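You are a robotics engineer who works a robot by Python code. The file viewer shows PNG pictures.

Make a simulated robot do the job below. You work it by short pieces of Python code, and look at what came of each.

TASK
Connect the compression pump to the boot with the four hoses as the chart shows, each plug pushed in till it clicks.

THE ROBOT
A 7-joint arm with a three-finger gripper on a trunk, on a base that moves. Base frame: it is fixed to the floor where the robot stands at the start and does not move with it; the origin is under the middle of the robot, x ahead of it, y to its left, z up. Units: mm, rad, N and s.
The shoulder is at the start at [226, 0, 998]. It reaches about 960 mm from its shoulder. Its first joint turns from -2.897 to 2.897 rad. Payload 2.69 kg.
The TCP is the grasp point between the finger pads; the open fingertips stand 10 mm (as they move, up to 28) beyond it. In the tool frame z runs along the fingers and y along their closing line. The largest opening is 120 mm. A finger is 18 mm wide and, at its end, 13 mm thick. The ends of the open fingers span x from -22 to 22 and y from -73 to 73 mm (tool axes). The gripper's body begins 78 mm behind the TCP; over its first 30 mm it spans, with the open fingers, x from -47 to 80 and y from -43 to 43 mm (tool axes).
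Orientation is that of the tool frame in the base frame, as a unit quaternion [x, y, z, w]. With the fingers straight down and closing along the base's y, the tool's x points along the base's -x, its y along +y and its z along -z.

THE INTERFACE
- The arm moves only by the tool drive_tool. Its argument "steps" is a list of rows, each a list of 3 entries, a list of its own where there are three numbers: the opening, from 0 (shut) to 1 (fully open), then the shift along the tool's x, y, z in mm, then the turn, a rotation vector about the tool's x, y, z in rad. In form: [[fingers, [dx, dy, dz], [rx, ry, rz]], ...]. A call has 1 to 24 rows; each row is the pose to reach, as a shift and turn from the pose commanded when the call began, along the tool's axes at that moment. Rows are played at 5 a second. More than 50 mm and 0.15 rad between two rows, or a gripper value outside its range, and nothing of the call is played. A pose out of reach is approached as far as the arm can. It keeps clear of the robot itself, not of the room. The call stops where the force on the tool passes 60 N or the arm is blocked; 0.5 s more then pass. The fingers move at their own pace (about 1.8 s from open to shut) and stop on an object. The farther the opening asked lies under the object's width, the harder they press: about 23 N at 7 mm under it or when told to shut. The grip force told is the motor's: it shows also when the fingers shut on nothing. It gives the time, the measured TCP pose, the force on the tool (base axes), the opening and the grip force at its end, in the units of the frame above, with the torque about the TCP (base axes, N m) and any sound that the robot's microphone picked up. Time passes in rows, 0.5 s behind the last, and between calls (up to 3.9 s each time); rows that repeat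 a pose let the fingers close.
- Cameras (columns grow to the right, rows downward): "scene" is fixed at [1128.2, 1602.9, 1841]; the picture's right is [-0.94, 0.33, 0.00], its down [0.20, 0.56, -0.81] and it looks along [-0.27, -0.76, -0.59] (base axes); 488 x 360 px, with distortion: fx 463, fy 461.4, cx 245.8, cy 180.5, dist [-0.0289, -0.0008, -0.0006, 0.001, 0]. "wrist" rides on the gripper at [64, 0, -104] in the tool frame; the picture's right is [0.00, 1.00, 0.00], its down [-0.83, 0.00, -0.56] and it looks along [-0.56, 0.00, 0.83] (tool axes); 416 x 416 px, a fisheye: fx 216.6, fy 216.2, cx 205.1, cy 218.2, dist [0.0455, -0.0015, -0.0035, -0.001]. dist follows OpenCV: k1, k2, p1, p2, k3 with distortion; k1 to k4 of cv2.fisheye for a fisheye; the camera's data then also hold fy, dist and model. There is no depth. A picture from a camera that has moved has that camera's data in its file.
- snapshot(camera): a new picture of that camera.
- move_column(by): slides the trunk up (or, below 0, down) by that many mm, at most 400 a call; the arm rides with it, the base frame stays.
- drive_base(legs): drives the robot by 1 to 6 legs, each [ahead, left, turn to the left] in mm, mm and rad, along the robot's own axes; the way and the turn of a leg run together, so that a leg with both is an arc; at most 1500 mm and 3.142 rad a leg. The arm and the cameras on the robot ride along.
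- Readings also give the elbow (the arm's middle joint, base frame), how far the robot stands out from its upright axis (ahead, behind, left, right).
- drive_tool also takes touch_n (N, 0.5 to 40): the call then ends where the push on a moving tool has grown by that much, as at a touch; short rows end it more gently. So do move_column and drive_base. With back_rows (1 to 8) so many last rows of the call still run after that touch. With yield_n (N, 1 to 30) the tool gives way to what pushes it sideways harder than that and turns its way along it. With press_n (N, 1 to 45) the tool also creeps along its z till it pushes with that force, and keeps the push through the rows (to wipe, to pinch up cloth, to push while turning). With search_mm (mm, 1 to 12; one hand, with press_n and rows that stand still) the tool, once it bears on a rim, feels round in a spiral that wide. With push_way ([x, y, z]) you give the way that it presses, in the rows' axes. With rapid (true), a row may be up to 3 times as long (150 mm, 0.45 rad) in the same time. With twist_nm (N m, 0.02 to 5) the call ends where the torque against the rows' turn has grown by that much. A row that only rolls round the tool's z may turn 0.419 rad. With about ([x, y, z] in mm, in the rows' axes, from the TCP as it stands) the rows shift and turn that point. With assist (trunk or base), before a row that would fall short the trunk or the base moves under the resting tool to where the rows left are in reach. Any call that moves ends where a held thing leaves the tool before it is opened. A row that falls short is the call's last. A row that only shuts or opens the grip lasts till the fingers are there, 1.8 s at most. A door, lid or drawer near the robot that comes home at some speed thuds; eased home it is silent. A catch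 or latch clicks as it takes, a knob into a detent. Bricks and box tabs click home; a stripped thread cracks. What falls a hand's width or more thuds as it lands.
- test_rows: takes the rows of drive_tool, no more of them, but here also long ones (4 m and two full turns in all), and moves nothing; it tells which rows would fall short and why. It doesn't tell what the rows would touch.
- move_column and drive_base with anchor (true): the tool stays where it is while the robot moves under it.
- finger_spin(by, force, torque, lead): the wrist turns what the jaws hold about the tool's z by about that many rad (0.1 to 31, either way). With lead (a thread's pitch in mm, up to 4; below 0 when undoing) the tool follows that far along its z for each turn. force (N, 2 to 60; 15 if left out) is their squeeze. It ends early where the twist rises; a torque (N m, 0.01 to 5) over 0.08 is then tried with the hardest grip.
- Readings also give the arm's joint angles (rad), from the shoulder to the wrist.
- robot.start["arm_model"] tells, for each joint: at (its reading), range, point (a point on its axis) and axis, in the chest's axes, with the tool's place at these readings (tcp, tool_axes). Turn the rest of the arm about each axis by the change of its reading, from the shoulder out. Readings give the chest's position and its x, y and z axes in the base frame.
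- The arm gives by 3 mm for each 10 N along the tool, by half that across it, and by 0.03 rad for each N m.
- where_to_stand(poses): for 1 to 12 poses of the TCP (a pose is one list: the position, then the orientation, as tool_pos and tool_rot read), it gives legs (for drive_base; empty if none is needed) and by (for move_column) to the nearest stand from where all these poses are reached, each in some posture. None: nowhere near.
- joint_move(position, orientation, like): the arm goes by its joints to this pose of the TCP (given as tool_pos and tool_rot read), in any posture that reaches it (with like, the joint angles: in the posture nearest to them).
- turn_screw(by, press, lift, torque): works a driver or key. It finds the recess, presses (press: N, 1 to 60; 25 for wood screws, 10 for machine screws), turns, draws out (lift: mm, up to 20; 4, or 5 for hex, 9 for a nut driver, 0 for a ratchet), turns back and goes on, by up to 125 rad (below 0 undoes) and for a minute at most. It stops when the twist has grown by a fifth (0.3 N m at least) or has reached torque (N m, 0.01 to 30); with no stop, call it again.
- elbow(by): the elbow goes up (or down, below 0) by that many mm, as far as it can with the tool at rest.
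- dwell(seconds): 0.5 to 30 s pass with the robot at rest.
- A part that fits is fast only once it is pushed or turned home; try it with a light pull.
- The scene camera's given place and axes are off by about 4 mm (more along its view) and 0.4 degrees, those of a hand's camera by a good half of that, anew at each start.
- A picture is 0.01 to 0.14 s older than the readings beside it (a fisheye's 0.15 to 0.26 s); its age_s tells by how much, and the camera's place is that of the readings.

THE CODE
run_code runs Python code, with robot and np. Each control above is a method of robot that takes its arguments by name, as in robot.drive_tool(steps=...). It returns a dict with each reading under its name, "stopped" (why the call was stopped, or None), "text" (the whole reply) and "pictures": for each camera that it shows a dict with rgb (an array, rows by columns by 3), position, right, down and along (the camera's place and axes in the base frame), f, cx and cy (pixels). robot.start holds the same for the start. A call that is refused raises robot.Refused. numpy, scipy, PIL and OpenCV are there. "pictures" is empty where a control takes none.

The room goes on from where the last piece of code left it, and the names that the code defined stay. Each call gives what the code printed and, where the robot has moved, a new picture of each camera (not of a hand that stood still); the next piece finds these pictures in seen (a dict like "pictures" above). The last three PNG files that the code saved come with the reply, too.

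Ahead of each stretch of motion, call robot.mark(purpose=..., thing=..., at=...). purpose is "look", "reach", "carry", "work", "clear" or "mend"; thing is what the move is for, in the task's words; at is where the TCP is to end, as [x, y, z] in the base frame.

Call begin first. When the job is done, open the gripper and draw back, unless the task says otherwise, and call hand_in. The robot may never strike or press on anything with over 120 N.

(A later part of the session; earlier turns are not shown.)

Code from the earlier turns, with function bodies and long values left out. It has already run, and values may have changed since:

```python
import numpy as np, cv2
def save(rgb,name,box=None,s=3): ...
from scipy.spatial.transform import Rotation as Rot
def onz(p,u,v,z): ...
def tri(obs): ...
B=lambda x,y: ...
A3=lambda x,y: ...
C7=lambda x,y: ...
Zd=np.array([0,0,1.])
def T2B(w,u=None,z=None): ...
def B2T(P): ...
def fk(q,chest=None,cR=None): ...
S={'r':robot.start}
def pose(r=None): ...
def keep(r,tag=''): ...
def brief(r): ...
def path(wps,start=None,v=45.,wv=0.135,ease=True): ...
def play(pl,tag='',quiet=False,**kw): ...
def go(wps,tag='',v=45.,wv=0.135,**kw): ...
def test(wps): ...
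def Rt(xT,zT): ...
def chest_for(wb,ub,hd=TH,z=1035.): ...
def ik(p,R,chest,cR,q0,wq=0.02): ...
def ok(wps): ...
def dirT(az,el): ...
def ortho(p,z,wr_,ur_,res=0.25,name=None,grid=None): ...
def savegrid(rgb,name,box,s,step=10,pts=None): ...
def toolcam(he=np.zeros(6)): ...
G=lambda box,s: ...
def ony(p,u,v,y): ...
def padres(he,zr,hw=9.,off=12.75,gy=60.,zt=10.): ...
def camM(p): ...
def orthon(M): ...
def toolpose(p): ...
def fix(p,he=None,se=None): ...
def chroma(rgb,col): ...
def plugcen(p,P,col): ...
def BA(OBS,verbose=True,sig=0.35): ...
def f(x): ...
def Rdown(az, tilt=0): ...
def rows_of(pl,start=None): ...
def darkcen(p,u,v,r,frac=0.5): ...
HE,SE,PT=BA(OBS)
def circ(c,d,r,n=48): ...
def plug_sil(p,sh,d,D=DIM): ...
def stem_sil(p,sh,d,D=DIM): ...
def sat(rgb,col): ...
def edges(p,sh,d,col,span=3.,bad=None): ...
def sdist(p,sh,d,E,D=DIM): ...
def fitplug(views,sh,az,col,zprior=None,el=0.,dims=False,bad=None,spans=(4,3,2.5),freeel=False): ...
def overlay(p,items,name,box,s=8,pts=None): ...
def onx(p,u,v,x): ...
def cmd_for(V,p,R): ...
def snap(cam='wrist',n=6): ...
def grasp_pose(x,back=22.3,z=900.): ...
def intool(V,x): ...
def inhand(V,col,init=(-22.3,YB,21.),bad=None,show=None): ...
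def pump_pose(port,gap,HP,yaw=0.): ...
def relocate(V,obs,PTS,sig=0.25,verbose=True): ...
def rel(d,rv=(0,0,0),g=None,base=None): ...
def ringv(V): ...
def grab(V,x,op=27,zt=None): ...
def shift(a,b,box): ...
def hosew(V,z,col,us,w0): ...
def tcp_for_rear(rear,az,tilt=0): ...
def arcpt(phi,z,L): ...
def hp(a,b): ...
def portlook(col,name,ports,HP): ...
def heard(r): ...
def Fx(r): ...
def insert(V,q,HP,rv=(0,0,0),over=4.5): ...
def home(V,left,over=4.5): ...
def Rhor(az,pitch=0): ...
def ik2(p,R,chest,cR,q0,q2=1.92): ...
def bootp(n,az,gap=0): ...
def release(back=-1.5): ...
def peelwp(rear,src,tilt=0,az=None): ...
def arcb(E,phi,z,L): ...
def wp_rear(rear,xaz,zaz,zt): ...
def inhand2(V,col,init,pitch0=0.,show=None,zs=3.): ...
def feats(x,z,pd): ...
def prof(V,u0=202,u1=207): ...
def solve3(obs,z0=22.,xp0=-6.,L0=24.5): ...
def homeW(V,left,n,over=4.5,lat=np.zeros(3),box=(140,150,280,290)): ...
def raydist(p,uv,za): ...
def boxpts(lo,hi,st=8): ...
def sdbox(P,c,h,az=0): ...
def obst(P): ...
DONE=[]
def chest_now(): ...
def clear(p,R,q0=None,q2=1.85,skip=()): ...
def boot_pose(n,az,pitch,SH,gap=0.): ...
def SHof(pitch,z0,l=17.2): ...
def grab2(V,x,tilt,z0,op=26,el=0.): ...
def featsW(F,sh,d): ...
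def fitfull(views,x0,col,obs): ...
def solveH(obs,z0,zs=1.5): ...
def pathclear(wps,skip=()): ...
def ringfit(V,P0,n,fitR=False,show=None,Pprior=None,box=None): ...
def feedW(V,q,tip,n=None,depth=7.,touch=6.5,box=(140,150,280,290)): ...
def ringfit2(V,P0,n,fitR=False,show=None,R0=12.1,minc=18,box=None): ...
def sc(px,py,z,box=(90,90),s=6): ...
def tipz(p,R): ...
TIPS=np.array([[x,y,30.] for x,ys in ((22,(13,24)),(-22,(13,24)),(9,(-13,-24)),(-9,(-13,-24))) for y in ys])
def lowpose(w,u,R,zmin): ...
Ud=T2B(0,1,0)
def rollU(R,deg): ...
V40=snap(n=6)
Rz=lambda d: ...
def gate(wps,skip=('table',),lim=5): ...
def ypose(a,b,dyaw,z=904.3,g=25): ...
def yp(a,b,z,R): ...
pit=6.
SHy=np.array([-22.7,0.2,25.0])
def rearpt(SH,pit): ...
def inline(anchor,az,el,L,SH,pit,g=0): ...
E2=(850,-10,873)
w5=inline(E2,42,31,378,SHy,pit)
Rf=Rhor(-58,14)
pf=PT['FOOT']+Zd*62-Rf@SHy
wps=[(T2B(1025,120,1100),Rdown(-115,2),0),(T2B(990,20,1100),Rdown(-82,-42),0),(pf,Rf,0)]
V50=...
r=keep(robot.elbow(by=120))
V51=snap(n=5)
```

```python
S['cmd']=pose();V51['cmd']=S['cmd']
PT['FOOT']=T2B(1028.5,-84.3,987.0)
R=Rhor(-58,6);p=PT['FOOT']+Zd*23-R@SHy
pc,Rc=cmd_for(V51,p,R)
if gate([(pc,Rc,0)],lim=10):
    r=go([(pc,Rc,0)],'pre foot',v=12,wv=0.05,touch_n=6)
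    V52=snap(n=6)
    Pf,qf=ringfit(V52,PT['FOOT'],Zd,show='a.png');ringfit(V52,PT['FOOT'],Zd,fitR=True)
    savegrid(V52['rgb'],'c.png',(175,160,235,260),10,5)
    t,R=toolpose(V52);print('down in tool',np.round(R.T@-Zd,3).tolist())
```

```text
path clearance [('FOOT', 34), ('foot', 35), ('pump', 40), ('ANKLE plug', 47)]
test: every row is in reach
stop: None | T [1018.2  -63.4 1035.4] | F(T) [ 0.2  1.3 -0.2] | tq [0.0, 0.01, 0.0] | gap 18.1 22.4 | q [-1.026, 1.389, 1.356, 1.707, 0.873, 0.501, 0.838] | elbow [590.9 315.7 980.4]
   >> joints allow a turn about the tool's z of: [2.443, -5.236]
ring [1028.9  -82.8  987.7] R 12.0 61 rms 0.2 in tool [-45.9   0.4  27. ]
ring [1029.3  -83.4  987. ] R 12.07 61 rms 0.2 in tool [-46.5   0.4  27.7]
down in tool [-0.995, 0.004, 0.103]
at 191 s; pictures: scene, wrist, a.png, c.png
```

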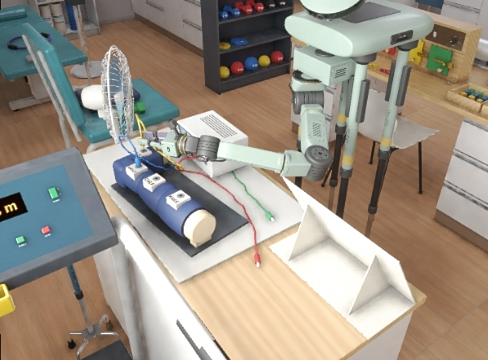

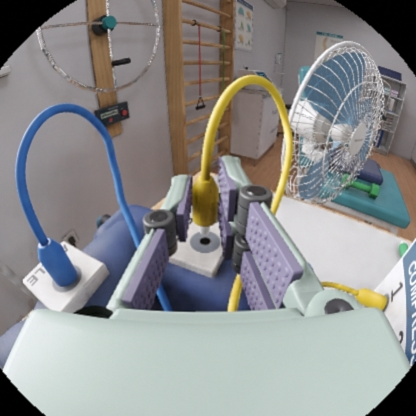

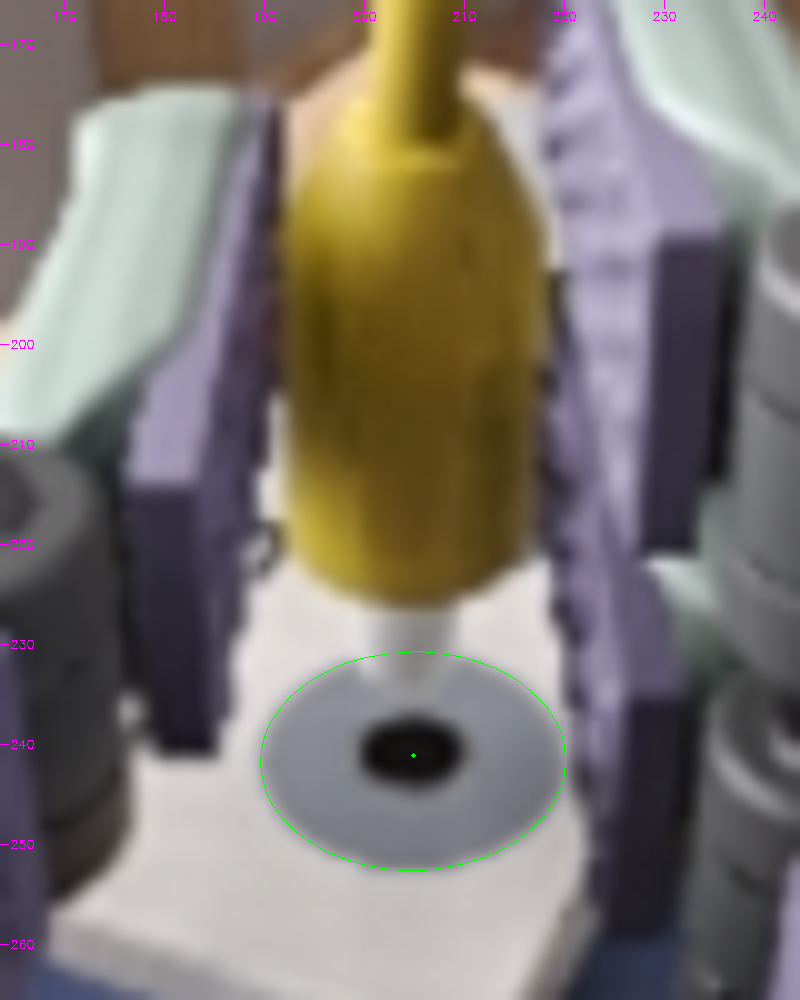

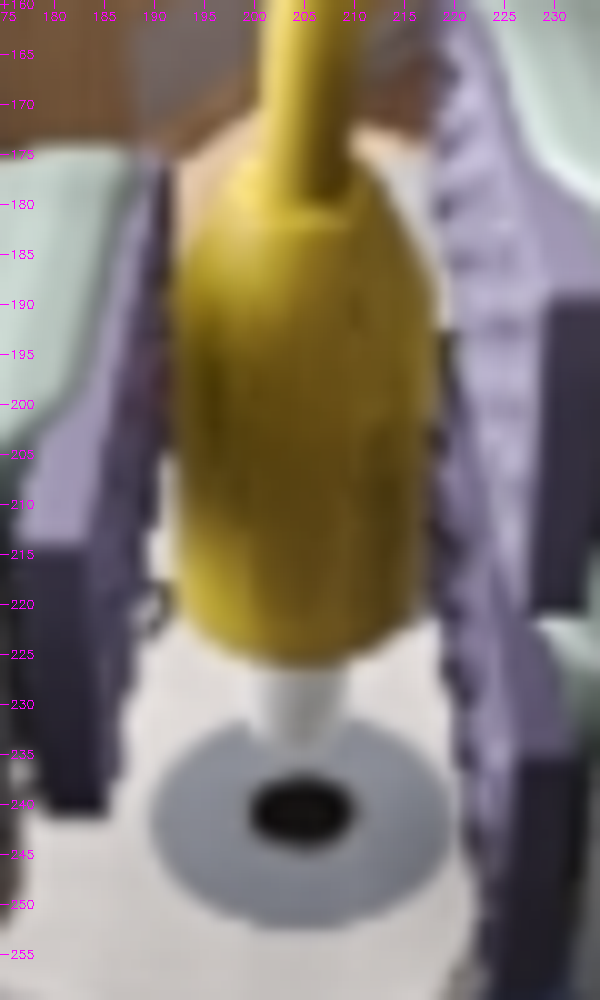

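```python
robot.mark(purpose='work',thing='push yellow plug into FOOT port',at=[float(v) for v in S['cmd'][0]-Zd*23])
r,V53,dep=feedW(V52,(-45.9,0.4,27.3),(-36.1,0.2,26.5),depth=9.2,touch=11)
```

```text
gap 9.8 lat(T) [-0.2  0.1  0. ]
stop: None | T [1016.7  -63.2 1018.6] | F(T) [ 0.5 -1.3  5. ] | tq [-0.1, -0.11, -0.01] | gap 18.1 23.2 | q [-1.031, 1.353, 1.368, 1.712, 0.883, 0.496, 0.867] | elbow [587.4 314.9 967.8]
   >> joints allow a turn about the tool's z of: [2.269, -5.411]
moved [ -1.9  -0.8 -16.7] depth 6.9 Fn 5.0
at 193 s; pictures: scene, wrist, b.png
```

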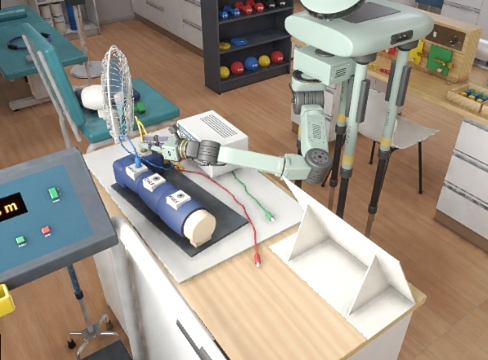

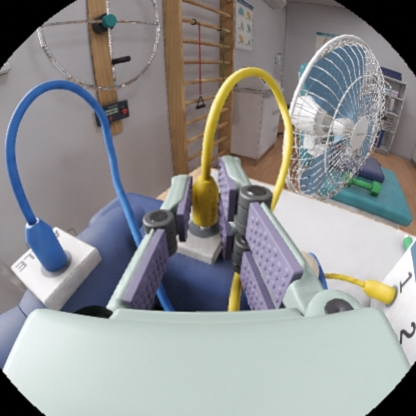

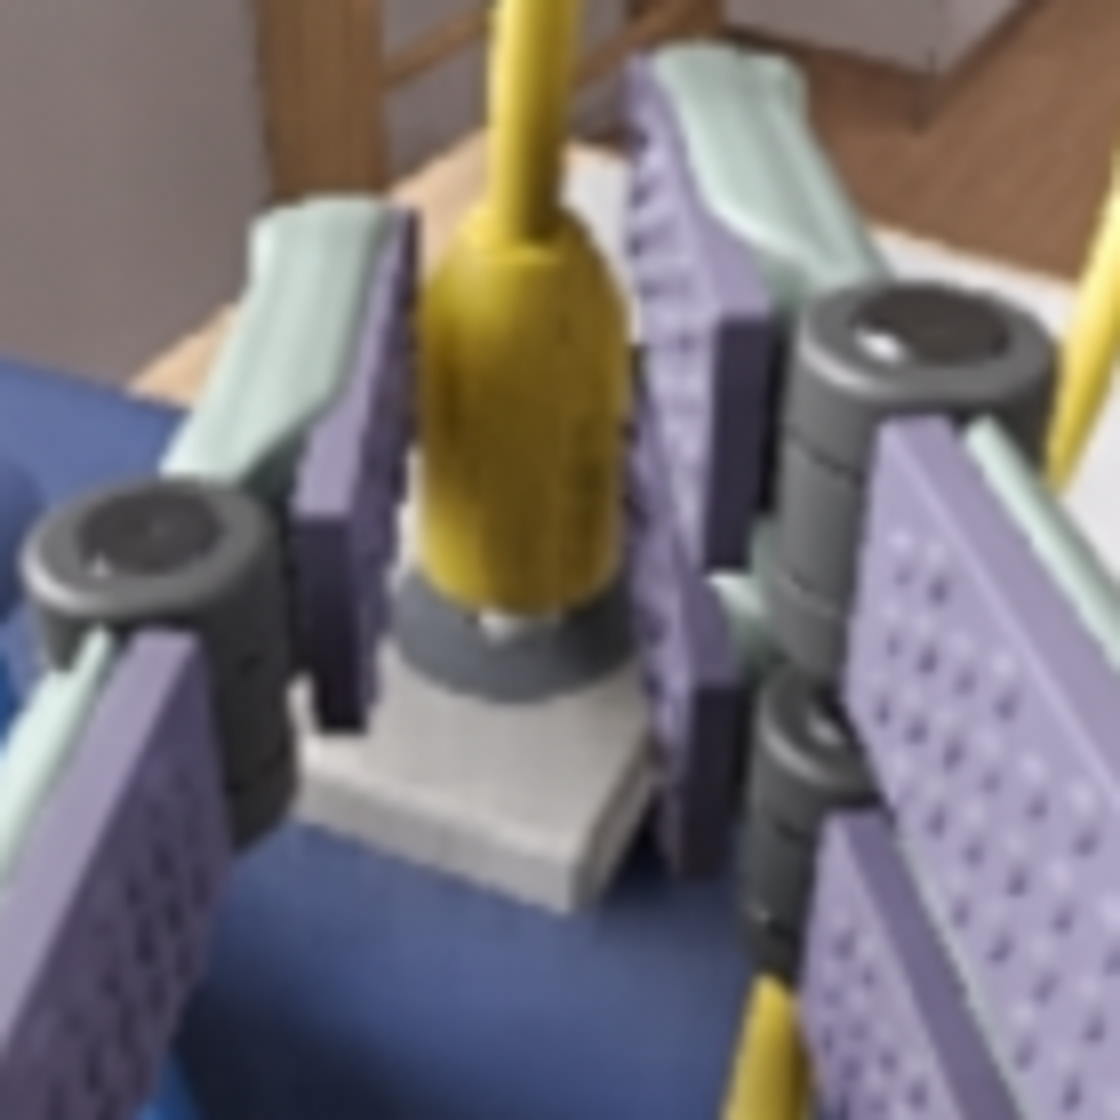

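```python
def homeV(push=12.5,k=1.75,pull=4.5,n=None,box=(140,150,280,290)):
    n=Zd if n is None else n
    p,R=S['cmd'];z0=pose()[0];m=int(np.ceil(push/2.0))
    r=play([(p-n*x,R,0) for x in np.linspace(0,push,m+1)[1:]],'home',touch_n=25)
    Fn=float(np.array(r['contact_force'])@n);print('moved',B2T(pose()[0]-z0),'Fn',round(Fn,1))
    if not r['stopped']: S['cmd']=(p-n*push,R)
    Vb=snap(n=3);save(Vb['rgb'],'b.png',box,8)
    if not any('snap' in h or 'click' in h for h in heard(r)): return False
    back=((0 if r['stopped'] else max(Fn,0))+pull)/k;p,R=S['cmd']
    r=play([(p+n*back*.4,R,0),(p+n*back*.8,R,0)]+[(p+n*back,R,0)]*3,'pull');S['cmd']=(p+n*back,R)
    Vb=snap(n=3);print('pulled',B2T(pose()[0]-z0));save(Vb['rgb'],'c.png',box,8)
    return True
print(homeV())
```

```text
stop: None | T [1016.   -62.6 1012.8] | F(T) [-0.4 -0.6 17.4] | tq [-0.35, -0.2, 0.02] | gap 18.1 23.2 | q [-1.031, 1.325, 1.37, 1.71, 0.887, 0.494, 0.888] | elbow [586.1 313.4 958.1]
   >> joints allow a turn about the tool's z of: [2.269, -5.411]
   >> heard: snap
moved [-0.7  0.6 -5.8] Fn 17.4
stop: None | T [1017.1  -64.  1013. ] | F(T) [-1.4 -0.9 -8. ] | tq [0.08, 0.14, 0.0] | gap 18.1 22.8 | q [-1.031, 1.356, 1.375, 1.709, 0.887, 0.503, 0.86] | elbow [588.4 318.5 969.4]
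   >> mean force: [-0.43, -0.25, -6.43]
   >> joints allow a turn about the tool's z of: [2.269, -5.411]
pulled [ 0.4 -0.7 -5.6]
True
at 195 s; pictures: scene, wrist, b.png, c.png
```

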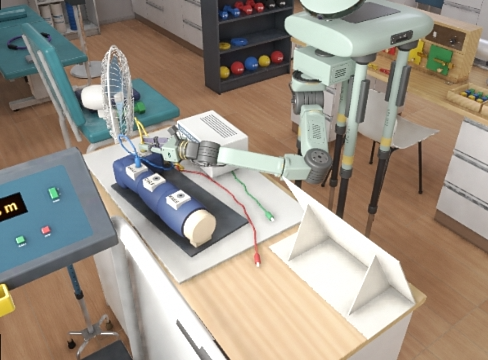

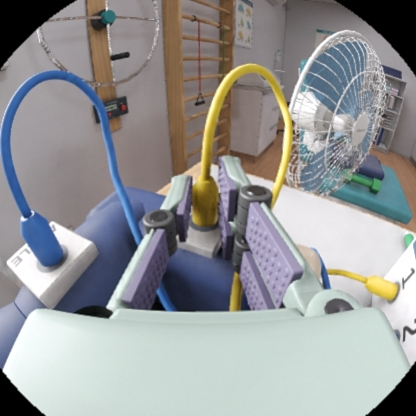

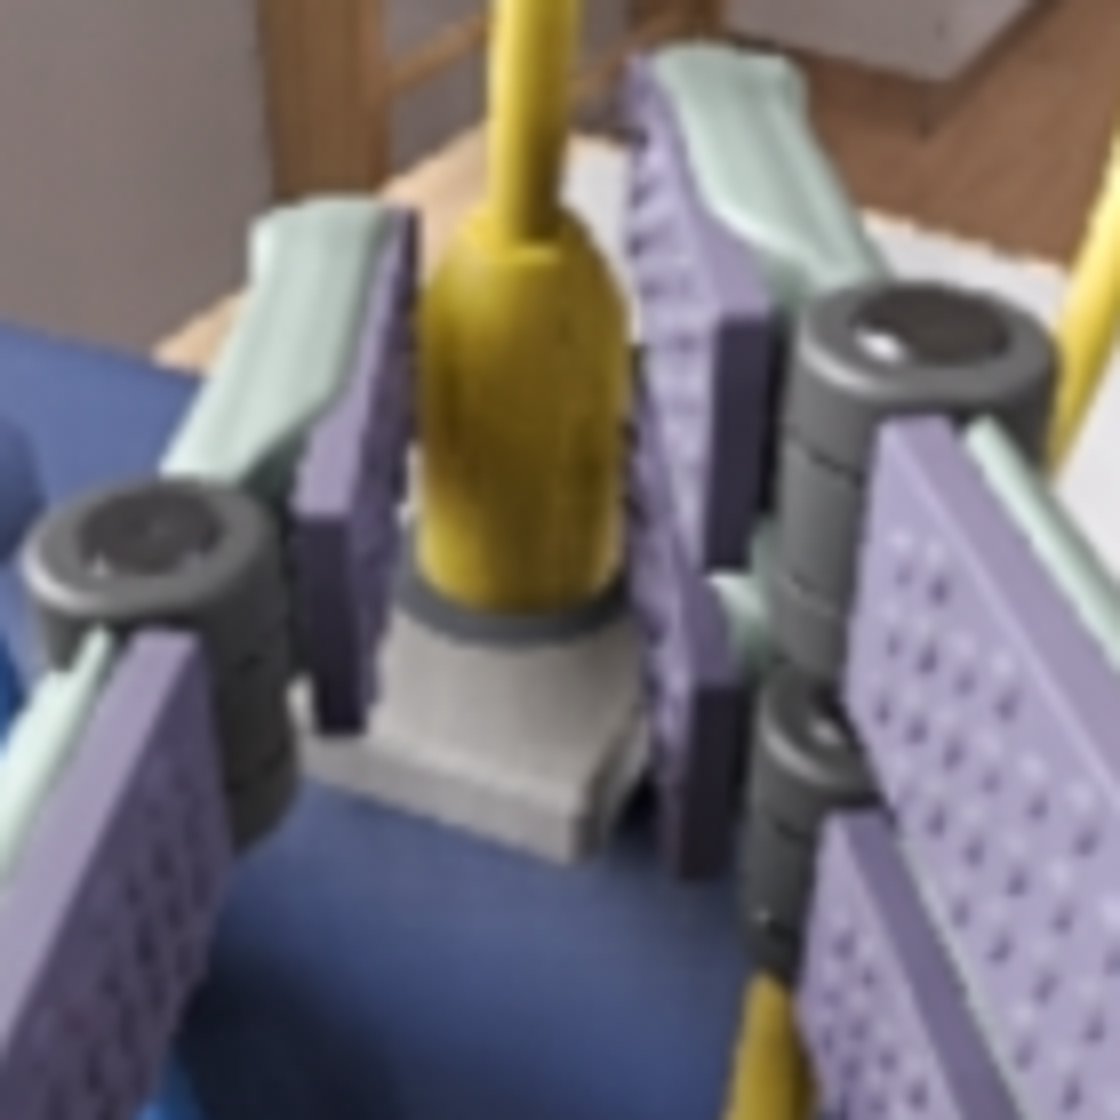

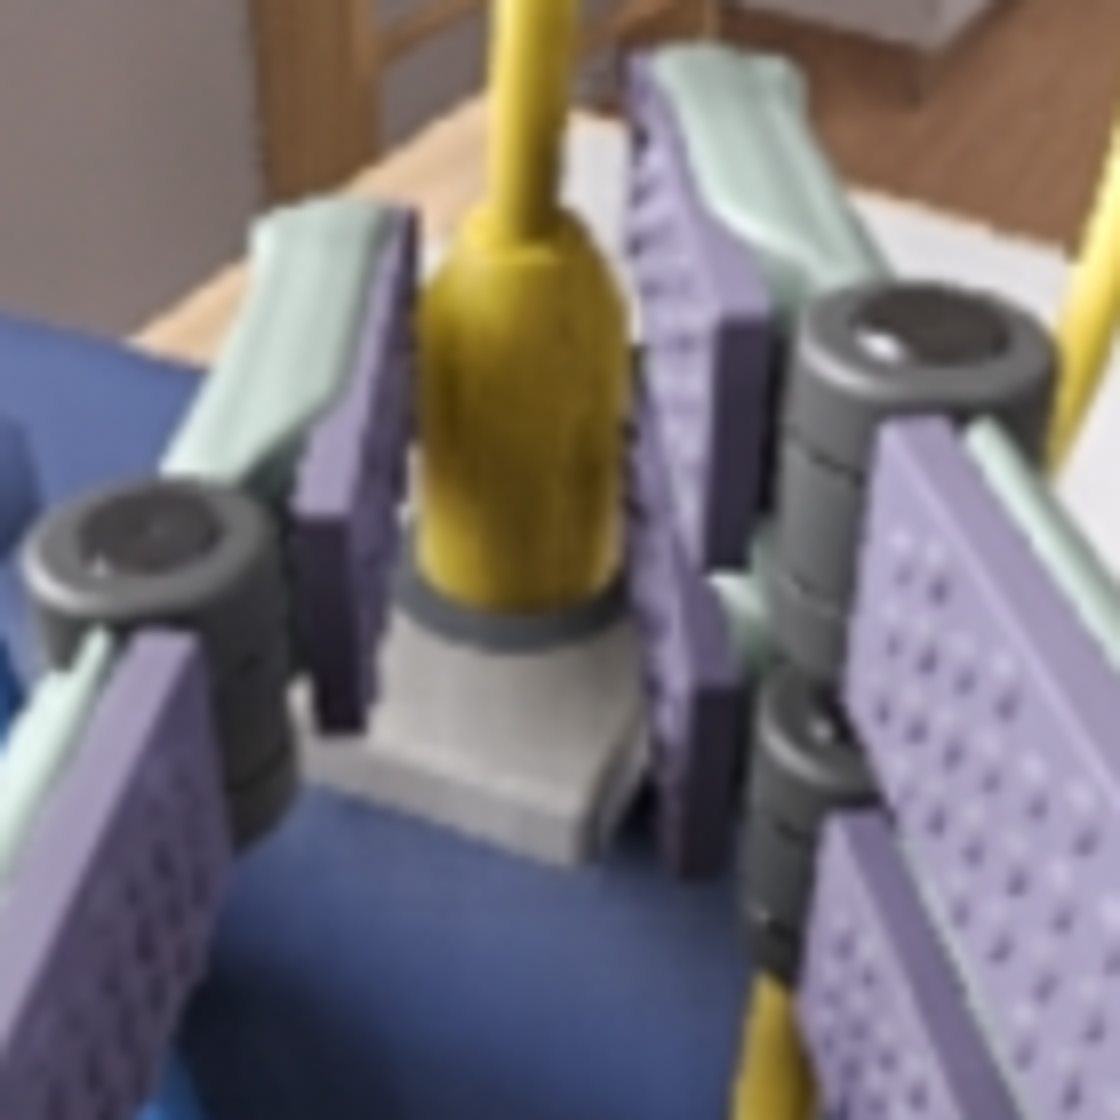

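```python
DONE.append('FOOT')
SCa=snap('scene',6)
xr,n_,rms=fitplug([fix(SCa)],T2B(951.7,482.4,866.5),67.5,'red',zprior=866.5);print(np.round(xr,1),n_,rms)
ch,cR=chest_now()
for tilt,roll in ((6,0),(8,0),(8,4),(10,5)):
    R=Rot.from_rotvec(-Rdown(xr[3]+180,0)[:,0]*np.radians(roll)).as_matrix()@Rdown(xr[3]+180,tilt);p=T2B(xr[:3])-R@SHof(tilt,24.5)
    for q2 in (1.8,1.9,2.0):
        qq,e=ik2(p,R,ch,cR,np.array([-0.93,1.8,1.6,0.9,1.5,1.5,2.0]),q2)
        print(tilt,roll,q2,B2T(p),clear(p,R,qq,q2,skip=('table',)),np.round(qq,2),round(e,1),B2T(fk(qq,ch,cR)[2][3]),B2T(fk(qq,ch,cR)[2][5]))
```

```text
[949.1 481.4 866.5  60.3   0.    9.   25.    9.5] [31] 0.4733561301781679
6 0 1.8 [936.8 458.8 890.2] [('chart/arm', -6), ('chart', 47), ('leg', 48)] [-1.1  1.8  1.8  0.8  1.3  1.5  2.3] 0.0 [ 582.9  319.2 1113.2] [ 924.6  437.4 1124.4]
6 0 1.9 [936.8 458.8 890.2] [('chart/arm', -1), ('chart', 47), ('leg', 48)] [-1.   1.9  2.   0.8  1.1  1.4  2.4] 0.0 [ 587.3  307.6 1140.2] [ 924.6  437.4 1124.4]
6 0 2.0 [936.8 458.8 890.2] [('chart/arm', 6), ('chart', 47), ('leg', 48)] [-0.9  2.   2.3  0.8  0.8  1.3  2.4] 0.0 [ 597.8  288.1 1166.3] [ 924.6  437.4 1124.4]
8 0 1.8 [936.4 458.1 889.9] [('chart/arm', -3), ('chart', 47), ('leg', 48)] [-1.1  1.8  1.8  0.9  1.4  1.5  2.3] 0.0 [ 573.9  325.2 1114. ] [ 920.2  429.6 1123. ]
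8 0 1.9 [936.4 458.1 889.9] [('chart/arm', 2), ('chart', 47), ('leg', 48)] [-1.1  1.9  2.   0.9  1.2  1.4  2.3] 0.0 [ 577.9  314.  1141.6] [ 920.2  429.6 1123. ]
8 0 2.0 [936.4 458.1 889.9] [('chart/arm', 8), ('chart', 47), ('leg', 48)] [-1.   2.   2.2  0.9  0.9  1.3  2.4] 0.0 [ 587.1  295.8 1168.3] [ 920.2  429.6 1123. ]
8 4 1.8 [937.8 457.2 889.8] [('chart/arm', 9), ('leg', 41), ('chart', 61)] [-1.   1.8  1.8  0.8  1.4  1.5  2.3] 0.0 [ 590.2  314.  1113.1] [ 935.7  420.8 1122.4]
8 4 1.9 [937.8 457.2 889.8] [('chart/arm', 14), ('leg', 41), ('chart', 61)] [-1.   1.9  2.   0.8  1.2  1.4  2.3] 0.0 [ 594.4  302.2 1140.2] [ 935.7  420.8 1122.4]
8 4 2.0 [937.8 457.2 889.8] [('chart/arm', 20), ('leg', 41), ('chart', 61)] [-0.9  2.   2.3  0.8  0.9  1.3  2.4] 0.0 [ 604.4  282.3 1166.3] [ 935.7  420.8 1122.4]
10 5 1.8 [937.7 456.4 889.5] [('chart/arm', 15), ('leg', 39), ('chart', 65)] [-1.   1.8  1.8  0.9  1.5  1.5  2.3] 0.0 [ 585.7  317.1 1113.6] [ 935.   410.9 1120.4]
10 5 1.9 [937.7 456.4 889.5] [('chart/arm', 19), ('leg', 39), ('chart', 65)] [-1.   1.9  2.   0.9  1.2  1.4  2.3] 0.0 [ 589.6  305.6 1141.1] [ 935.   410.9 1120.4]
10 5 2.0 [937.7 456.4 889.5] [('chart/arm', 25), ('leg', 39), ('chart', 65)] [-0.9  2.   2.3  0.9  1.   1.3  2.3] 0.0 [ 598.6  286.7 1167.8] [ 935.   410.9 1120.4]
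at 195 s; pictures: none, as the robot has not moved
```

```python
def Rg_(az,tilt,roll): return Rot.from_rotvec(-Rdown(az+180,0)[:,0]*np.radians(roll)).as_matrix()@Rdown(az+180,tilt)
Rr=Rg_(63,9,5);prd=T2B(950,482,866.5)-Rr@SHof(9,25.5)
p0,R0=S['cmd'];fw=R0[:,2].copy();fw[2]=0;fw/=np.linalg.norm(fw)
g=32/120;pr=p0-Zd*3.5
w1=(pr-fw*42+Zd*8,R0,g)
w2=(T2B(975,60,1080),Rdown(-72,-50),g)
w3=(T2B(965,280,1040),Rdown(-100,-2),30/120)
w4=(T2B(948,415,975),Rg_(66,11,5),27/120)
w5=(prd+Zd*45-Ud*4,Rr,26/120)
wps=[w1,w2,w3,w4,w5]
qq=np.array(S['r']['joint angles'])
for w in wps:
    qq,e=ik2(w[0],w[1],ch,cR,qq,1.4 if w is w1 else 1.85);print(np.round(qq,2),round(e,1),B2T(fk(qq,ch,cR)[2][3]),B2T(fk(qq,ch,cR)[2][5]),clear(w[0],w[1],qq,qq[1]))
if gate(wps,skip=('table','FOOT plug'),lim=8):
    robot.mark(purpose='clear',thing='yellow plug in FOOT port',at=[float(v) for v in w1[0]])
    r=play([(pr,R0,g),(pr,R0,g)],'release',quiet=True)
    pl=path(wps,v=42)
    r=play(pl[:3],'back',quiet=True)
    robot.mark(purpose='reach',thing='red hose far plug',at=[float(v) for v in prd])
    r=play(pl[3:],'hover red')
    V54=snap(n=6);save(V54['rgb'],'a.png',None,2.5)
    SCa=snap('scene',6);save(SCa['rgb'],'b.png',(110,90,330,290),6)
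```

```text
[-1.1  1.4  1.4  1.8  0.7  0.5  1. ] 0.0 [557.5 339.6 983. ] [ 871.2  170.6 1044.9] [('pump', 30), ('foot', 41), ('leg', 53)]
[-1.1  1.9  1.4  1.3  0.6  1.3  1. ] 0.0 [ 578.   313.2 1143.6] [ 919.3  231.5 1231.3] [('CALF', 98), ('pump', 109), ('leg', 109)]
[-0.9  1.9  1.3  0.9  1.5  1.9  1.7] 0.0 [ 629.2  267.9 1145.9] [ 966.4  288.1 1275.3] [('KNEE', 69), ('leg', 77), ('CALF', 144)]
[-1.   1.9  1.6  0.9  1.6  1.7  2.1] 0.0 [ 599.   299.4 1137.4] [ 948.1  365.8 1205.2] [('leg', 32), ('chart', 80), ('chart/arm', 82)]
[-1.   1.9  1.8  0.8  1.4  1.6  2.3] 0.0 [ 598.   302.3 1131.6] [ 941.3  410.7 1167.2] [('chart/arm', 38), ('leg', 41), ('chart', 60)]
path clearance [('foot', 20), ('leg', 32), ('pump', 34), ('FOOT', 36)]
test: every row is in reach
stop: None | T [938.  450.6 936.2] | F(T) [-0.7 -0.7 -0.6] | tq [0.02, 0.03, -0.02] | gap 26.7 0.0 | q [-0.995, 1.848, 1.744, 0.805, 1.431, 1.613, 2.264] | elbow [ 597.4  302.7 1133.1]
   >> joints allow a turn about the tool's z of: [0.698, -5.236]
at 201 s; pictures: scene, wrist, a.png, b.png
```

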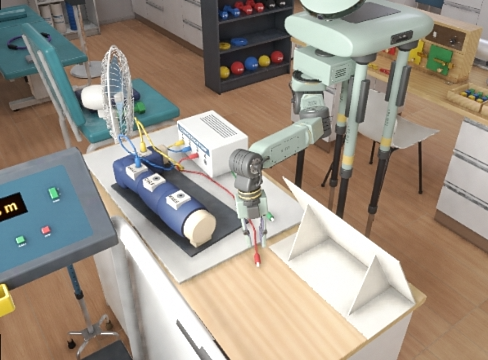

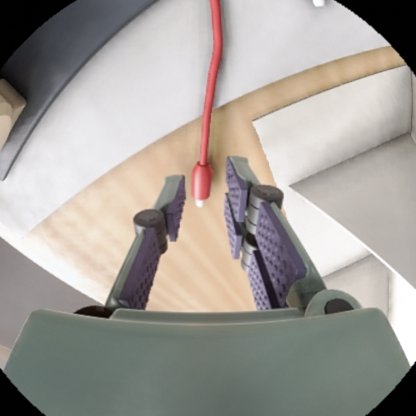

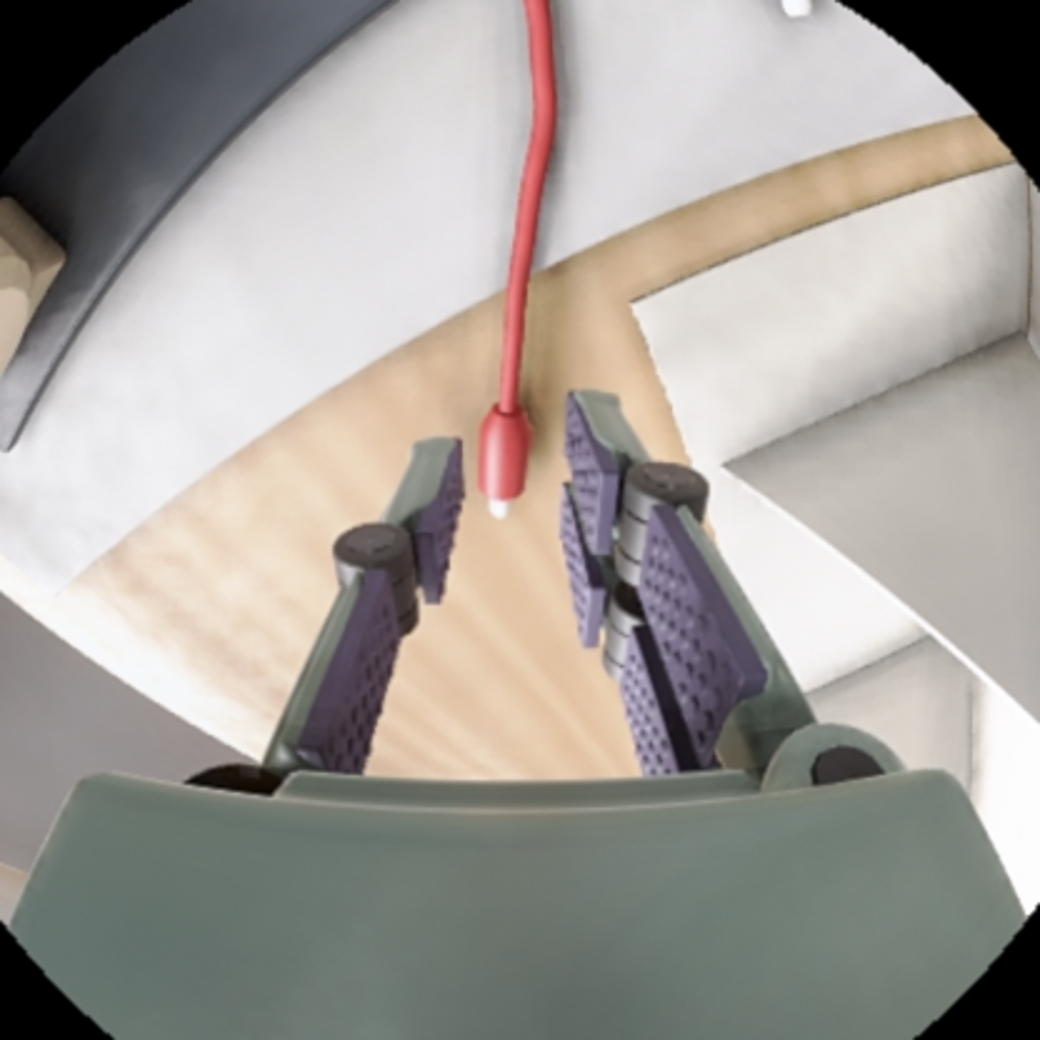

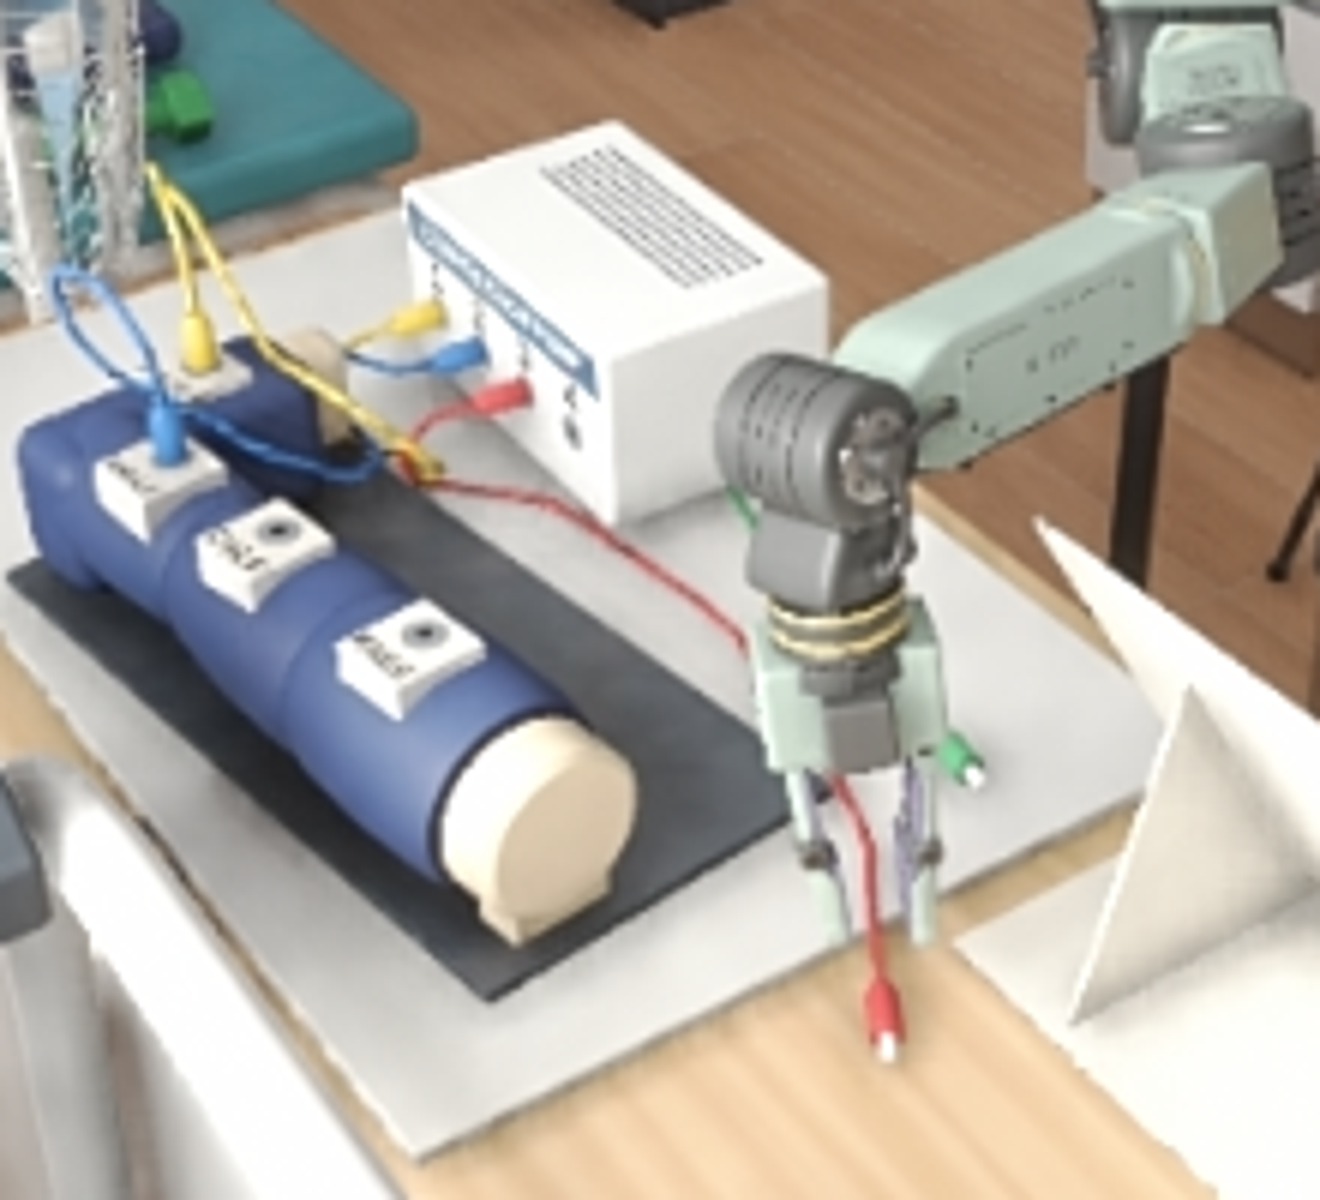

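```python
F54=fix(V54)
for kw in (dict(zprior=866.5),dict()):
    x,n_,rms=fitplug([F54],T2B(950,482,866.5),62,'red',spans=(6,4,3,2.5),**kw);print(np.round(x,2).tolist(),n_,rms)
x,n_,rms=fitplug([F54,fix(SCa)],T2B(950,482,866.5),62,'red',spans=(5,4,3,2.5));print(np.round(x,2).tolist(),n_,rms)
x,n_,rms=fitplug([F54,fix(SCa)],T2B(950,482,866.5),62,'red',spans=(5,4,3,2.5),freeel=True);print(np.round(x,2).tolist(),n_,rms)
# chart foot corner as a height check
for V,px in ((V40,(483/3-.33,408/3-.33)),(V54,(631/2.5-.3,302/2.5-.3))):
    print([B2T(onz(fix(V),*px,z)).round(1).tolist() for z in (856,860,864)])
```

```text
[954.79, 487.61, 866.49, 57.48, -0.0, 8.99, 25.0, 9.5] [106] 0.1896600734574002
[955.37, 489.03, 864.29, 57.45, -0.0, 9.0, 25.0, 9.5] [104] 0.15616096602113658
[955.35, 489.05, 864.29, 57.47, -0.0, 9.0, 25.0, 9.5] [106, 18] 0.1986049529355793
[954.79, 485.63, 875.45, 53.3, 30.96, 8.99, 25.0, 9.5] [103, 26] 0.40183758670696357
[[884.5, 452.1, 856.0], [884.1, 448.7, 860.0], [883.8, 445.2, 864.0]]
[[884.4, 449.1, 856.0], [885.0, 447.4, 860.0], [885.5, 445.7, 864.0]]
at 201 s; pictures: none, as the robot has not moved
```

```python
Rr=Rg_(57.5,9,5);shr=T2B(954.9,488,866.3);prd=shr-Rr@SHof(9,25.3)
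TIP2=TIPS.copy();TIP2[:,1]=np.sign(TIP2[:,1])*np.where(abs(TIP2[:,1])>20,21.5,12.5)
print(B2T(prd),np.round((TIP2@Rr.T+prd)[:,2],1))
qq,e=ik2(prd,Rr,ch,cR,np.array(S['r']['joint angles']),1.8);print(clear(prd,Rr,qq,1.8,skip=('table',)),np.round(qq,2))
pg,Rg=cmd_for(V54,prd,Rr)
wps=[(pg+Zd*22,Rg,25/120),(pg+Zd*4,Rg,25/120)]
if gate(wps,lim=8):
    pl=path(wps,v=14)+[(pg+Zd*2,Rg,25/120),(pg,Rg,25/120)]
    r=play(pl,'down',touch_n=3)
    V55=snap(n=5);save(V55['rgb'],'a.png',(130,120,290,280),6)
    x,n_,rms=fitplug([fix(V55)],shr,57.5,'red');print(np.round(x,2).tolist(),n_,rms)
    t,R=toolpose(V55);print('in tool',R.T@(T2B(x[:3])-t),np.round((TIP2@R.T+t)[:,2],1))
    x,n_,rms=fitplug([fix(V55),F54],shr,57.5,'red');print(np.round(x,2).tolist(),n_,rms);print('in tool',R.T@(T2B(x[:3])-t))
```

```text
[942.5 463.8 890.2] [858.4 859.1 865.2 866.  858.2 857.4 861.  860.2]
[('chart/arm', 11), ('leg', 41), ('chart', 62)] [-1.   1.8  1.8  0.8  1.4  1.5  2.4]
path clearance [('leg', 42), ('chart/arm', 55), ('chart', 59)]
test: every row is in reach
stop: None | T [943.4 464.2 890.9] | F(T) [-0.5  0.8  2.5] | tq [-0.0, -0.05, -0.01] | gap 25.8 0.4 | q [-1.0, 1.782, 1.761, 0.796, 1.463, 1.531, 2.374] | elbow [ 597.5  308.  1104.5]
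   >> joints allow a turn about the tool's z of: [0.524, -5.411]
[955.11, 488.28, 864.56, 57.56, -0.0, 9.0, 25.0, 9.5] [133] 0.15411648896622945
in tool [-21.8   1.5  30.7] [859.2 859.9 866.2 867.  859.1 858.3 861.9 861.1]
[955.26, 488.65, 864.27, 57.58, -0.01, 9.0, 25.0, 9.5] [133, 92] 0.19111518387856796
in tool [-22.1   1.5  31. ]
at 204 s; pictures: scene, wrist, a.png
```

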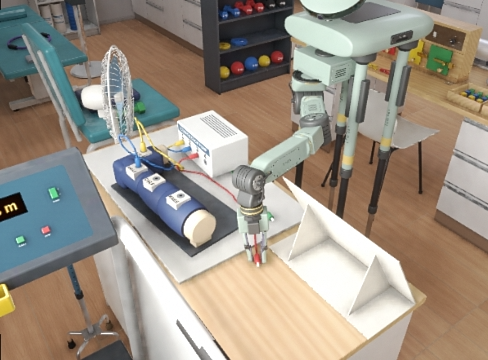

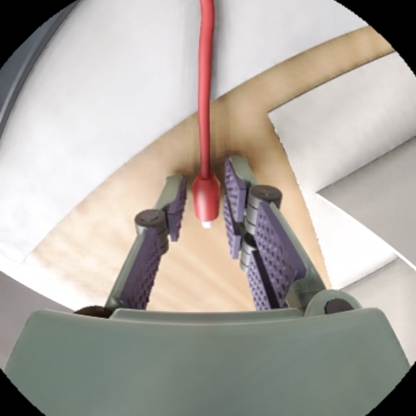

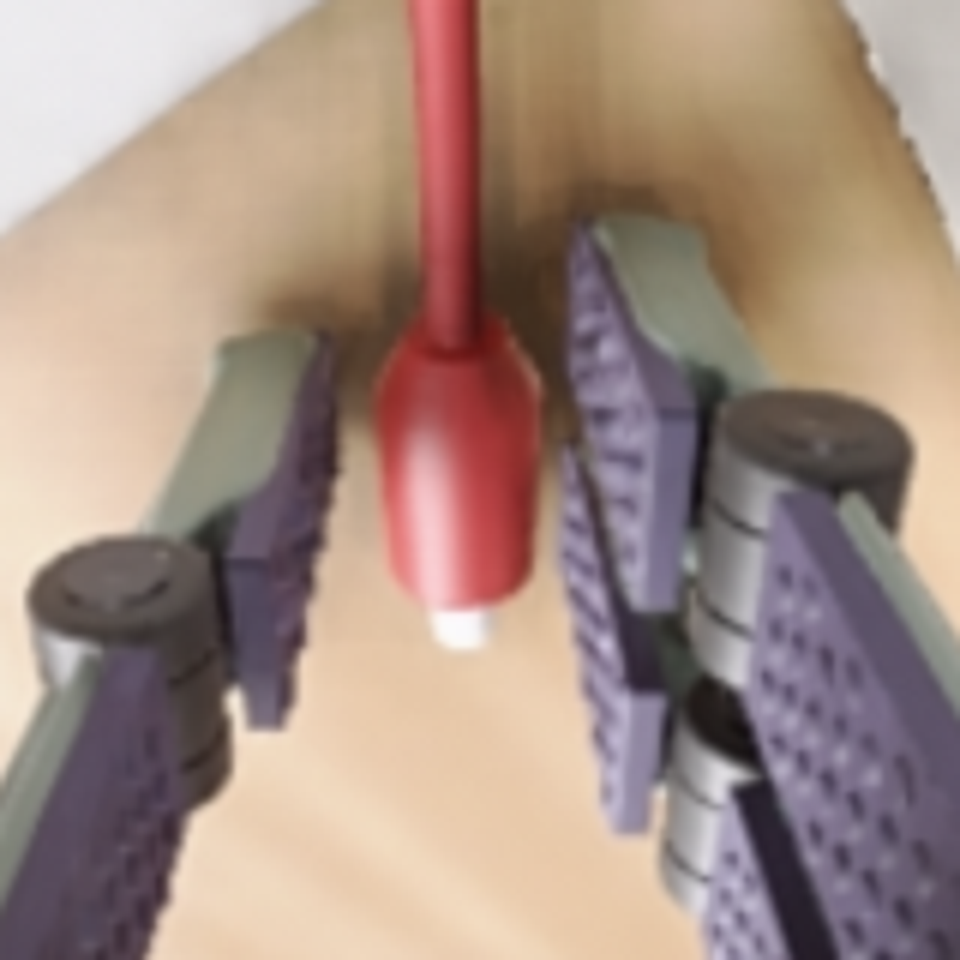

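```python
p,R=S['cmd'];xh=Rdown(57.5+180,0)[:,0];yh=Rdown(57.5+180,0)[:,1]
pn=p+xh*4.3+yh*1.0+Zd*1.4
r=play([(p+Zd*1.6+xh*1,R,25/120),(pn,R,25/120),(pn,R,0),(pn,R,0)],'close')
V56=snap(n=6);savegrid(V56['rgb'],'a.png',(175,160,235,250),12,5)
x,n_,rms=fitplug([fix(V56)],shr,57.5,'red',zprior=867.5);print(np.round(x,2).tolist(),n_,rms)
t,R=toolpose(V56);print('in tool',R.T@(T2B(x[:3])-t),np.round((TIP2@R.T+t)[:,2],1))
```

```text
stop: None | T [941.1 462.2 890.8] | F(T) [0.4 0.7 0.5] | tq [-0.0, -0.01, -0.02] | gap 17.3 22.9 | q [-1.021, 1.787, 1.759, 0.838, 1.463, 1.527, 2.351] | elbow [ 591.9  314.3 1105.7]
   >> mean force: [-0.05, 0.18, 0.23]
   >> joints allow a turn about the tool's z of: [0.524, -5.411]
[953.04, 488.81, 867.5, 56.37, -0.01, 9.04, 25.0, 9.5] [129] 0.20726737245211937
in tool [-24.5   0.2  28. ] [859.2 860.  866.2 867.  859.1 858.3 861.9 861.1]
at 205 s; pictures: scene, wrist, a.png
```

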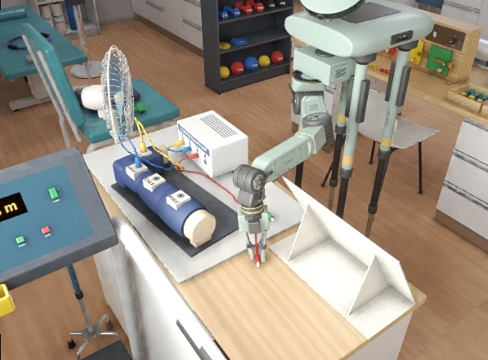

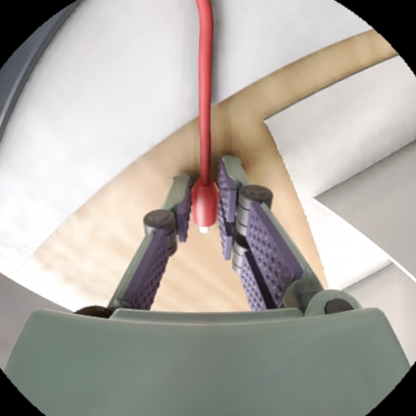

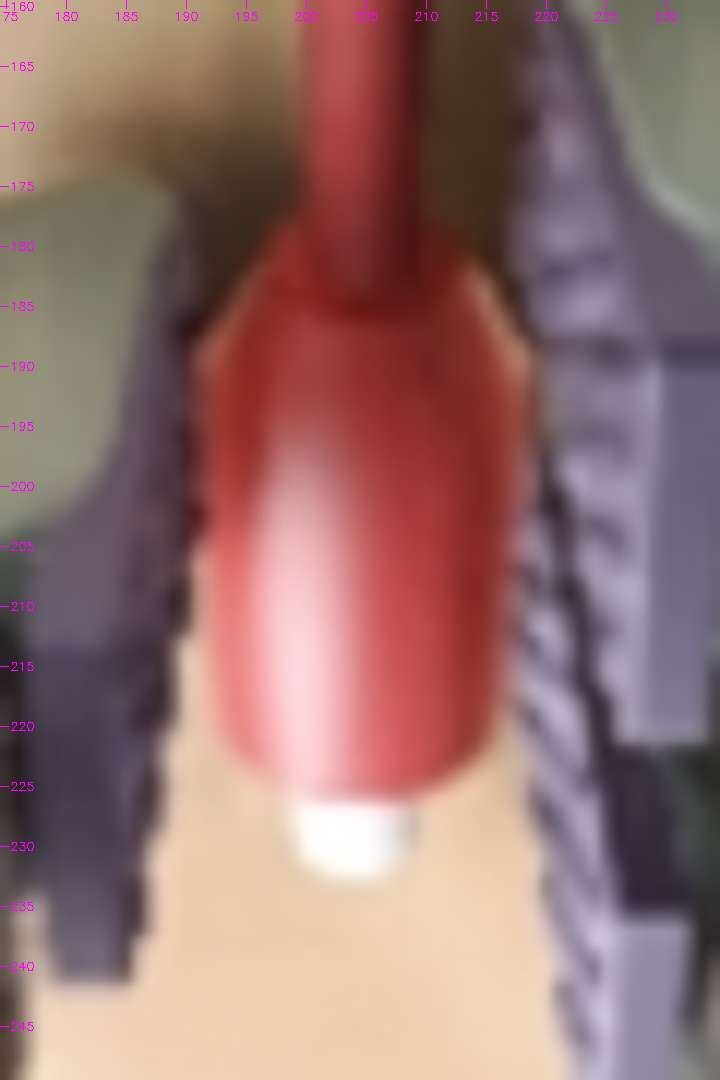

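```python
for z0 in (24,25.3,27): solveH(np.array([185.3,226.2,233.0]),z0)
print('yellow ref');solveH(np.array([180.4,226.2,235.0]),23.3)
for el in (0,-3,-6):
    x,n_,rms=fitplug([fix(V56)],shr,57.5,'red',zprior=867.5,el=el);print(el,np.round(x,2).tolist(),n_,rms)
```

```text
shoulder [-24.6  29. ] pitch 13.5 tip [-37.7  32.1] res [-0.2  0.7 -0.4  0.3]
shoulder [-25.4  30.1] pitch 12.9 tip [-38.5  33.1] res [-0.1  0.4 -0.3  0.2]
shoulder [-26.4  31.5] pitch 12.2 tip [-39.6  34.3] res [-0.   0.1 -0.1  0. ]
yellow ref
shoulder [-22.7  25.4] pitch 6.9 tip [-36.1  27. ] res [-0.   0.1 -0.   0. ]
0 [953.04, 488.81, 867.5, 56.37, -0.01, 9.04, 25.0, 9.5] [129] 0.20726737245211937
-3 [952.8, 488.39, 867.51, 56.48, -3.0, 9.04, 25.0, 9.5] [127] 0.1600333653696256
-6 [952.53, 487.93, 867.51, 56.65, -6.0, 9.04, 25.0, 9.5] [123] 0.13782755324642856
at 205 s; pictures: none, as the robot has not moved
```

```python
SHr=np.array([-24.6,0.1,29.0]);pitr=13.
p,R=S['cmd']
Rf=Rhor(-14,19);pf=PT['CALF']+Zd*64-Rf@SHr
wps=[(p+Zd*45-Ud*12,R,0),(T2B(945,385,1010),Rg_(66,12,4),0),(T2B(975,280,1090),Rdown(-88,-12),0),(T2B(1015,185,1112),Rdown(-48,-45),0),(pf,Rf,0)]
print(B2T(pf))
qq=np.array(S['r']['joint angles'])
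for w in wps:
    qq,e=ik2(w[0],w[1],ch,cR,qq,1.85);print(np.round(qq,2),round(e,1),B2T(fk(qq,ch,cR)[2][3]),B2T(fk(qq,ch,cR)[2][5]),clear(w[0],w[1],qq,qq[1]))
if gate(wps,lim=12):
    robot.mark(purpose='carry',thing='red hose far plug to CALF port',at=[float(v) for v in boot_pose('CALF',-14,13,SHr,24)[0]])
    r=go(wps,'to calf',v=35,wv=0.12)
    V57=snap(n=6);save(V57['rgb'],'a.png',None,2.5)
    SCa=snap('scene',6);save(SCa['rgb'],'b.png',(100,90,300,280),6)
    savegrid(V57['rgb'],'c.png',(175,160,235,280),9,5)
```

```text
[1055.8  117.  1094.3]
[-1.   1.9  1.7  0.8  1.4  1.6  2.4] 0.0 [ 592.8  306.3 1132.1] [ 937.9  409.  1167.4] [('chart/arm', 37), ('leg', 42), ('chart', 58)]
[-1.   1.9  1.4  1.   1.6  1.8  2. ] 0.0 [ 592.8  302.7 1142.1] [ 939.8  333.8 1239.7] [('leg', 56), ('chart', 85), ('KNEE', 104)]
[-0.6  1.9  0.6  0.3  2.3  2.1  1.8] 0.0 [ 676.5  190.3 1166.6] [ 973.3  328.9 1320.3] [('KNEE', 115), ('leg', 119), ('chart', 151)]
[-1.1  1.9  1.3  1.2  0.9  1.3  0.7] 0.0 [ 566.8  319.4 1147.1] [ 903.7  308.7 1278.5] [('KNEE', 111), ('leg', 123), ('chart/arm', 144)]
[-1.2  1.9  1.4  1.8 -1.1 -0.5  2.4] 0.0 [ 524.   344.9 1142.1] [ 839.9  170.8 1170.9] [('CALF', 87), ('KNEE', 92), ('leg', 96)]
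path clearance [('leg', 38), ('chart/arm', 57), ('chart', 59), ('CALF', 87)]
test: every row is in reach
stop: None | T [1056.   116.7 1093.6] | F(T) [0.3 0.  0.1] | tq [0.03, -0.01, 0.0] | gap 17.9 23.1 | q [-1.248, 1.988, 1.55, 1.813, 2.014, 0.391, -0.922] | elbow [ 516.1  331.5 1186. ]
   >> joints allow a turn about the tool's z of: [0.349, -3.316]
at 211 s; pictures: scene, wrist, a.png, b.png, c.png
```

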